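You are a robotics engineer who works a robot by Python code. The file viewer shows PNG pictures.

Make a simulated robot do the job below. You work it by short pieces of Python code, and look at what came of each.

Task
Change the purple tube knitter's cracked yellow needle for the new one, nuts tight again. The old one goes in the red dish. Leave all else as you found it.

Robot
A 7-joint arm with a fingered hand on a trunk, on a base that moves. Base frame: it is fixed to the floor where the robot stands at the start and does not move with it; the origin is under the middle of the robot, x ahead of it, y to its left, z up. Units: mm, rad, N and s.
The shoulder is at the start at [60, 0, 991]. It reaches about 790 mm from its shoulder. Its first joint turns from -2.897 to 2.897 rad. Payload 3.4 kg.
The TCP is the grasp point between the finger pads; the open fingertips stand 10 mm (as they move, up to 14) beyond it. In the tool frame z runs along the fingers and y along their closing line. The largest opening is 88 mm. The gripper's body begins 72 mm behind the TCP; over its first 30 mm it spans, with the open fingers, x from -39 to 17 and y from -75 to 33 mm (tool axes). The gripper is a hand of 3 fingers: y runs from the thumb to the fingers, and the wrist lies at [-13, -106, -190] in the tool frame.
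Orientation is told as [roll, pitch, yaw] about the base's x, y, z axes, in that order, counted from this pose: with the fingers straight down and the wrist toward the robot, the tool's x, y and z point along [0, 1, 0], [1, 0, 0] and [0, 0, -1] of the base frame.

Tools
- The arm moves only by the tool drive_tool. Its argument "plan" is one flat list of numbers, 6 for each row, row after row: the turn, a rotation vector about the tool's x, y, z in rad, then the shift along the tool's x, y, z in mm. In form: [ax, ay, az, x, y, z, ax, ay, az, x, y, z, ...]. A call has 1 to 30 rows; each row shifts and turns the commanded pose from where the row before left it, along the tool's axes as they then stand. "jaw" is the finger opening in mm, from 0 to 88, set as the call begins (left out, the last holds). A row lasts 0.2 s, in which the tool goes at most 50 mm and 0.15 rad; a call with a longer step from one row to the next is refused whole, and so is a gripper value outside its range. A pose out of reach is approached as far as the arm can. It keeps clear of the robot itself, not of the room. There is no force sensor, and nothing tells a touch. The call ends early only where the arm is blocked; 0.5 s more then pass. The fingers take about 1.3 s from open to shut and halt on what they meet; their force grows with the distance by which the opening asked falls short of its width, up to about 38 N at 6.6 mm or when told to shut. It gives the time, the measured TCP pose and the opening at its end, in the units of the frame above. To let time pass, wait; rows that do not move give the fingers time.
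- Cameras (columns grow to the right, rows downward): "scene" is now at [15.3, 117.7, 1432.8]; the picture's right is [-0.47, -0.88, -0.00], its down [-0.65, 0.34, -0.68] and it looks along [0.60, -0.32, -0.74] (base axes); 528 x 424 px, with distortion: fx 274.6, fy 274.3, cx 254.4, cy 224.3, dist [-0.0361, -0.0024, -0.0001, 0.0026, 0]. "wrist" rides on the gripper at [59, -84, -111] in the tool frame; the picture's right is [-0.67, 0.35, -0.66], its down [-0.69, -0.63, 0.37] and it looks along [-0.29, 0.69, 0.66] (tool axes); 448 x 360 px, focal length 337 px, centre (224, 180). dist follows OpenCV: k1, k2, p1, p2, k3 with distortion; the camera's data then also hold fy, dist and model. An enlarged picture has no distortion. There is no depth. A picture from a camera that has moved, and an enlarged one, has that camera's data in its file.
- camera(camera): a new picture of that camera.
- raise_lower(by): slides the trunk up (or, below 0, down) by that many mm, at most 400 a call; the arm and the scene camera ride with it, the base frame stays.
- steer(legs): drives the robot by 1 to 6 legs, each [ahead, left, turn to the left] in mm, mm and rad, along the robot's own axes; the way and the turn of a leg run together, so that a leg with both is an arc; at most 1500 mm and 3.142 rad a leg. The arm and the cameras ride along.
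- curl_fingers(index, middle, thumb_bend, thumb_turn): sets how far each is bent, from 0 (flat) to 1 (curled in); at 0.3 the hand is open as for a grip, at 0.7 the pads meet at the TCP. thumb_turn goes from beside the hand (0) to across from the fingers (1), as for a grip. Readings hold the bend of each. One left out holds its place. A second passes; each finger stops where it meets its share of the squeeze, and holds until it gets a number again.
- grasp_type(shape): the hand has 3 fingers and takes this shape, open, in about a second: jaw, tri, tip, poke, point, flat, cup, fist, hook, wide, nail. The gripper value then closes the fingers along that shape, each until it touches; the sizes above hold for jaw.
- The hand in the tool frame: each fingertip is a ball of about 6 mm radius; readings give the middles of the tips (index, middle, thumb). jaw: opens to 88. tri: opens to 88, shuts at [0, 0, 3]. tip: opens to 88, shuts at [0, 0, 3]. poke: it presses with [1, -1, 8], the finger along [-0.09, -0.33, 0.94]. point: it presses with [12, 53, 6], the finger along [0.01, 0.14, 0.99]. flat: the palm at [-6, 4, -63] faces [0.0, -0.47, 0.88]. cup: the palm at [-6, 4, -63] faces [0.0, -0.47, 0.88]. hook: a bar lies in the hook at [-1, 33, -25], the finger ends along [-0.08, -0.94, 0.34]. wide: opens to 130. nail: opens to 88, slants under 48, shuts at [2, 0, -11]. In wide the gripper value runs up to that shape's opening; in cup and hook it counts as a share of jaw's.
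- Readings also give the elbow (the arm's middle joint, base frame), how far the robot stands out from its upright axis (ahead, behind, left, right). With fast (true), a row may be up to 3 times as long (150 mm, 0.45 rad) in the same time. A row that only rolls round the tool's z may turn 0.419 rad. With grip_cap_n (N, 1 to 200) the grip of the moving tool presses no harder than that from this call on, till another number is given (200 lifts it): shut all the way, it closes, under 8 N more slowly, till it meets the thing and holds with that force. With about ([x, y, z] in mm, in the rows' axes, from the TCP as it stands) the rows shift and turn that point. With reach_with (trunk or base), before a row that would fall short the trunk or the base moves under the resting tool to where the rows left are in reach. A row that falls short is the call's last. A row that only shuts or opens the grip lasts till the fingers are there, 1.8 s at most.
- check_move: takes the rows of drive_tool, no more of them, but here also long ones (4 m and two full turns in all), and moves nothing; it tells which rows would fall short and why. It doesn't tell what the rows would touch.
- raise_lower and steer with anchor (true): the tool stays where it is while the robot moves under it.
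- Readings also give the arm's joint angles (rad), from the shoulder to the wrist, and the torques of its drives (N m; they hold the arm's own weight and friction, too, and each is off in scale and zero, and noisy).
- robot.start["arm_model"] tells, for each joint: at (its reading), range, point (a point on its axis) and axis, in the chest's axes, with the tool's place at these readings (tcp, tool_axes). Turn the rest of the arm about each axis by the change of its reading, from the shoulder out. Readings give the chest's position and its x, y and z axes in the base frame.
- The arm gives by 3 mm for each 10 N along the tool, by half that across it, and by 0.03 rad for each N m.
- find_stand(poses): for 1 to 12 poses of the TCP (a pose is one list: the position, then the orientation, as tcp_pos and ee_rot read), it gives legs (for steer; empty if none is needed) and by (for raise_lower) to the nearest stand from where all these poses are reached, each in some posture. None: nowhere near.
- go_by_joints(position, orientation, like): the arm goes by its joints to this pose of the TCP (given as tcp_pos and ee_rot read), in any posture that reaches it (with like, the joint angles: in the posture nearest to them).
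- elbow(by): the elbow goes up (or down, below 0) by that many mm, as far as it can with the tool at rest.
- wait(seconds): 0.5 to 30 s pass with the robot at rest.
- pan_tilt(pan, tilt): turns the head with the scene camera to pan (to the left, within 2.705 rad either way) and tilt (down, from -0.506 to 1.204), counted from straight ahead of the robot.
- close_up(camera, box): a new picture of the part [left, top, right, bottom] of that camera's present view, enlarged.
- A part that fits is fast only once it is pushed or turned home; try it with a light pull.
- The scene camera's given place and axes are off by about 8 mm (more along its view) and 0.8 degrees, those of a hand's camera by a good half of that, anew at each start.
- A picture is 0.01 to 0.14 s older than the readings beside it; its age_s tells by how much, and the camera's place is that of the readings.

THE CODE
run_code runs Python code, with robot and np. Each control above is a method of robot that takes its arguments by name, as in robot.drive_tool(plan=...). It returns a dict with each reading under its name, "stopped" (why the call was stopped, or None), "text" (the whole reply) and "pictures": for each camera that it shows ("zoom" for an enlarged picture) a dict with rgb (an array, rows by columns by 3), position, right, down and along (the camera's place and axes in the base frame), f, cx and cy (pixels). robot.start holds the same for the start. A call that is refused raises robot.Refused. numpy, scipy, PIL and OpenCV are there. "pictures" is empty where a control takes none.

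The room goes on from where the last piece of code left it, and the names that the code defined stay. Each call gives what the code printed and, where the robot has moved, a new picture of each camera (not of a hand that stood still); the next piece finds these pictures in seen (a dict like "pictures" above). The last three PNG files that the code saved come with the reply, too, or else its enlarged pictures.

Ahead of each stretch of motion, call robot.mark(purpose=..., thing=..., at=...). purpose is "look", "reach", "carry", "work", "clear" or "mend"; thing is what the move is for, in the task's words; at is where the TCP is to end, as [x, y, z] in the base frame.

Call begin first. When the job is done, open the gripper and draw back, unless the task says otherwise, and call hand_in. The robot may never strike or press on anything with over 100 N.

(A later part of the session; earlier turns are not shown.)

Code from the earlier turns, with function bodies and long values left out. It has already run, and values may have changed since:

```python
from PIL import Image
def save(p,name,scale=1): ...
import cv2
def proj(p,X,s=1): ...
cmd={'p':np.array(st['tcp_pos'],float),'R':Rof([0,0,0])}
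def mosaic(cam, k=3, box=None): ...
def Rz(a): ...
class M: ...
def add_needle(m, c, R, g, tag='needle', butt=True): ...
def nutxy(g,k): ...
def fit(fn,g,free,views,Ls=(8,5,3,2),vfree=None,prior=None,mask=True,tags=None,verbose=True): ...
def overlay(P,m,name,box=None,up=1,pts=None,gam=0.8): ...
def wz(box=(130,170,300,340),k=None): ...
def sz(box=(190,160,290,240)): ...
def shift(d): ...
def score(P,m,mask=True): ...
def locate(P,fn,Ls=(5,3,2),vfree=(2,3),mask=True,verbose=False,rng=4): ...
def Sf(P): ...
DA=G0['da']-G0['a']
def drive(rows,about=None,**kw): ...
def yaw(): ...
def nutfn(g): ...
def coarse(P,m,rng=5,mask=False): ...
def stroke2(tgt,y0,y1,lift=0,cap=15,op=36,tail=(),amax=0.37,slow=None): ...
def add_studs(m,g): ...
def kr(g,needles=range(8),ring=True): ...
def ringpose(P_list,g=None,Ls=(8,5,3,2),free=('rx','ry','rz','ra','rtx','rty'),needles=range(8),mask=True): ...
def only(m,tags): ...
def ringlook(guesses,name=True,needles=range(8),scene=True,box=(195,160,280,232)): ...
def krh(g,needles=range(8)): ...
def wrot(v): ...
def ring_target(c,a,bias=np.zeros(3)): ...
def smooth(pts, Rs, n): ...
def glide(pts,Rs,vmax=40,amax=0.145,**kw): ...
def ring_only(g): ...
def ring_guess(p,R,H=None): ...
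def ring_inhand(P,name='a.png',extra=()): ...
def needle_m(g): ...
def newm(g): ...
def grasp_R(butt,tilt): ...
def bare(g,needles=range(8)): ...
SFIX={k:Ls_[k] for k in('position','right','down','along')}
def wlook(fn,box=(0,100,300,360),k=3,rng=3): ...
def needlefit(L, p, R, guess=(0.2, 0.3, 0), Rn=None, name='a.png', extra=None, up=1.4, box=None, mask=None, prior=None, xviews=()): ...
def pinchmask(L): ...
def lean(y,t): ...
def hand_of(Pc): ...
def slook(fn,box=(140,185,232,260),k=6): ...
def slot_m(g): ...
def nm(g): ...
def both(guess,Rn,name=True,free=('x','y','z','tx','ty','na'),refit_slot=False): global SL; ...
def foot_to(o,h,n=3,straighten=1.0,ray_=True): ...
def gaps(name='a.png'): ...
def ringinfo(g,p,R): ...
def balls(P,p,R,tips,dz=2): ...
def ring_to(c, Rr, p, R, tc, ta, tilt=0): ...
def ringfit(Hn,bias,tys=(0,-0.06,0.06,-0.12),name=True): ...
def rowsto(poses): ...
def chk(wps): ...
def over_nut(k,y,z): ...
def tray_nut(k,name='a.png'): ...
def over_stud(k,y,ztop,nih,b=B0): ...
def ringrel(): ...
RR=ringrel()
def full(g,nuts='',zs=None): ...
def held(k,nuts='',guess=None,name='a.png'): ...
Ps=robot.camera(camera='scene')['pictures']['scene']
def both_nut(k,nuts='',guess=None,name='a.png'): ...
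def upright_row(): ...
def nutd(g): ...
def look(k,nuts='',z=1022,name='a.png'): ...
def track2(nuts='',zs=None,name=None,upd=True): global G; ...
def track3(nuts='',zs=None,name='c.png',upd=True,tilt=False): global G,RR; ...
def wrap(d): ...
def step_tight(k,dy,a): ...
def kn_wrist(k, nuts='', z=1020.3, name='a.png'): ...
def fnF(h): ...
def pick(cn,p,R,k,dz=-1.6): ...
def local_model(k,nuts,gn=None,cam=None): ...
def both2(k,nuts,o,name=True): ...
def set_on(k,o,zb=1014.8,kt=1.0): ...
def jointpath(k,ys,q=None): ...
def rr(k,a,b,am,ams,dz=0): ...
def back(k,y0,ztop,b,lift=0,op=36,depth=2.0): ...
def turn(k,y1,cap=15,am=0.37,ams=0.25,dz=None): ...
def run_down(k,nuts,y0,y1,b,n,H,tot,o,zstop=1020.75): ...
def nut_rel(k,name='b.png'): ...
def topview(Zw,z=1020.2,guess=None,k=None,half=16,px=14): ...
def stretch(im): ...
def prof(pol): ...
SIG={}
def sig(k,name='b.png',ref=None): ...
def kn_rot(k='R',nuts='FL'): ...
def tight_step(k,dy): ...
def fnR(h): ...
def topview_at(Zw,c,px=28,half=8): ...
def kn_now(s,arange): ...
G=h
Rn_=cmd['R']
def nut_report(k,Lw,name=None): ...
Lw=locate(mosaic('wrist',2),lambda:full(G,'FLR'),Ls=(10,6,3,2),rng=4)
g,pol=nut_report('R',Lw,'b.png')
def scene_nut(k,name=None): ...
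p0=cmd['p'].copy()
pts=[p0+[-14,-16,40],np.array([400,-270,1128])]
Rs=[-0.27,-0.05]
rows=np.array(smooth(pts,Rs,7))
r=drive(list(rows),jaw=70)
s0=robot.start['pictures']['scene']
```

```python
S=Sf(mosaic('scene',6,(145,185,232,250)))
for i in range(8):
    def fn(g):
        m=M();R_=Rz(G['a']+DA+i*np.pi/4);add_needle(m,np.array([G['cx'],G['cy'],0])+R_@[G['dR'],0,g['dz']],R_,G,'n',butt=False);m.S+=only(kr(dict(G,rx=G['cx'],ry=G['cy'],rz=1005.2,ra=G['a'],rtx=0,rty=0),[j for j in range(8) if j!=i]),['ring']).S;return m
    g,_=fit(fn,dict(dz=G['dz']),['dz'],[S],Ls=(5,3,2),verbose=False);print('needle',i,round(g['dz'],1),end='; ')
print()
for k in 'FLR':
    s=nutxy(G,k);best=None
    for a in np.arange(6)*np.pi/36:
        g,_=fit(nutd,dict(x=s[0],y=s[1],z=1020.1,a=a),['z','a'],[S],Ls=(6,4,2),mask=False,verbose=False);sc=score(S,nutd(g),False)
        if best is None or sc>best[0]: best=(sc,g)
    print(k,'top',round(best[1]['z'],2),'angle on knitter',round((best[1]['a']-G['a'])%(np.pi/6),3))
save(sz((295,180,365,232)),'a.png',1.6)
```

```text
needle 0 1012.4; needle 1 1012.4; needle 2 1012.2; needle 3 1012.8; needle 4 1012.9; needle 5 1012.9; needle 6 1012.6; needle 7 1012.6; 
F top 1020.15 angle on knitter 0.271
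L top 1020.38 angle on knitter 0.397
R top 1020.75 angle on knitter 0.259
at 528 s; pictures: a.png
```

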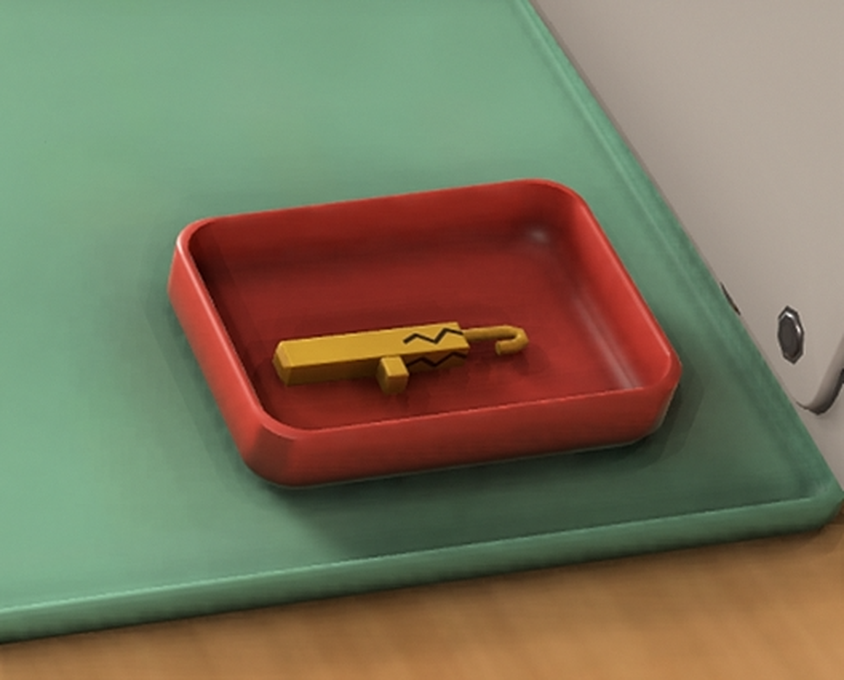

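```python
gR=dict(G,rx=G['cx']+RR['dx'],ry=G['cy']+RR['dy'],rz=1005.2,ra=G['a']+RR['da'],rtx=0,rty=0)
mr=only(full(G,'FLR'),['ring'])
Pw_=mosaic('wrist',5,(0,0,135,160));Lw=locate(Pw_,lambda:mr,Ls=(10,6,3,2),rng=4,mask=False)
_,vv=fit(lambda g:mr,{},[],[S],Ls=(6,4,3,2),vfree=(1.0,0.1),verbose=False);Ls2=vv[0]
print(score(Lw,mr,False),score(Ls2,mr),Ls2['position']-S['position'])
for k,vs in (('R',[Lw,Ls2]),('F',[Lw,Ls2]),('L',[Ls2])):
    hc=np.array([gR['rx'],gR['ry']])+G['Rn']*np.array([np.cos(gR['ra']+'FLR'.index(k)*2*np.pi/3),np.sin(gR['ra']+'FLR'.index(k)*2*np.pi/3)]);best=None
    for a in np.arange(6)*np.pi/36:
        g,_=fit(nutd,dict(x=hc[0],y=hc[1],z=1020.2,a=a),['x','y','z','a'] if len(vs)>1 else ['x','y','a'],vs,Ls=(8,5,3,2),mask=False,verbose=False);sc=sum(score(v,nutd(g),False) for v in vs)
        if best is None or sc>best[0]: best=(sc,g)
    g=best[1];print(k,'top above ring',round(g['z']-1005.2,2),'off hole',(np.array([g['x'],g['y']])-hc).round(2),'angle on knitter',round((g['a']-gR['ra'])%(np.pi/6),3),round(best[0]))
    if k=='R': m=nutd(g);m.E+=mr.E;m.S+=mr.S;overlay(Lw,m,'a.png',up=1.2)
```

```text
89.33196674670434 221.11616084061035 [-0.7   0.07  0.71]
R top above ring 15.12 off hole [-0.03 -0.29] angle on knitter 0.323 201
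F top above ring 15.28 off hole [-0.36 -0.29] angle on knitter 0.196 175
L top above ring 15.0 off hole [ 0.26 -0.21] angle on knitter 0.374 112
at 528 s; pictures: a.png
```

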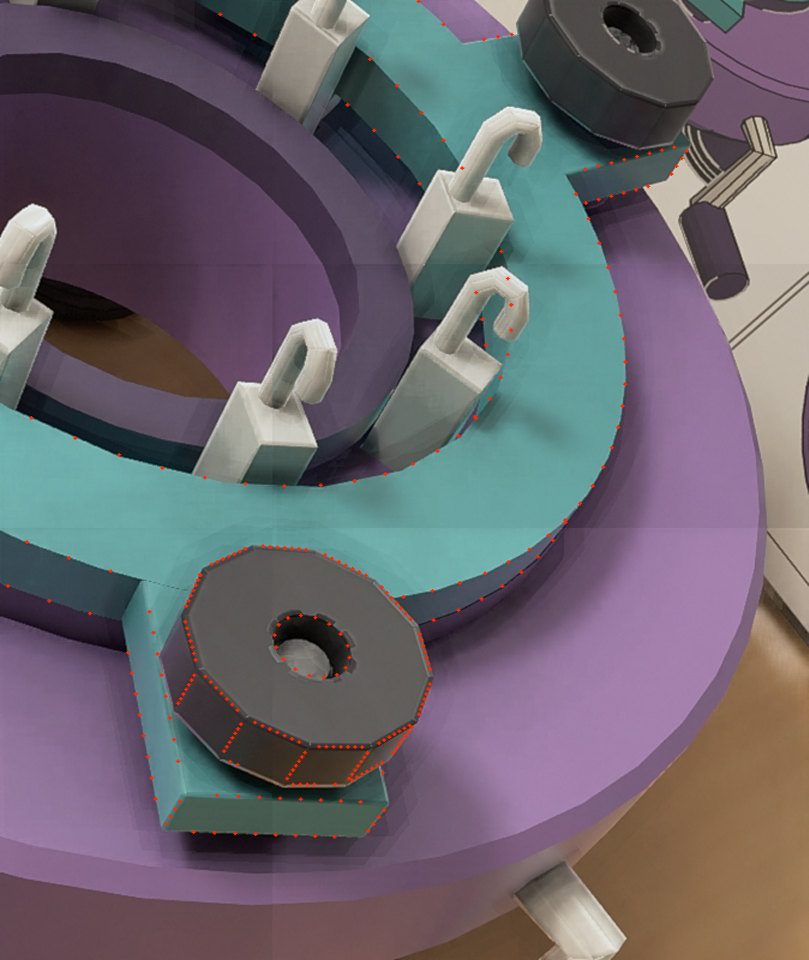

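Request:
hand_in()

```text
Handed in.
```

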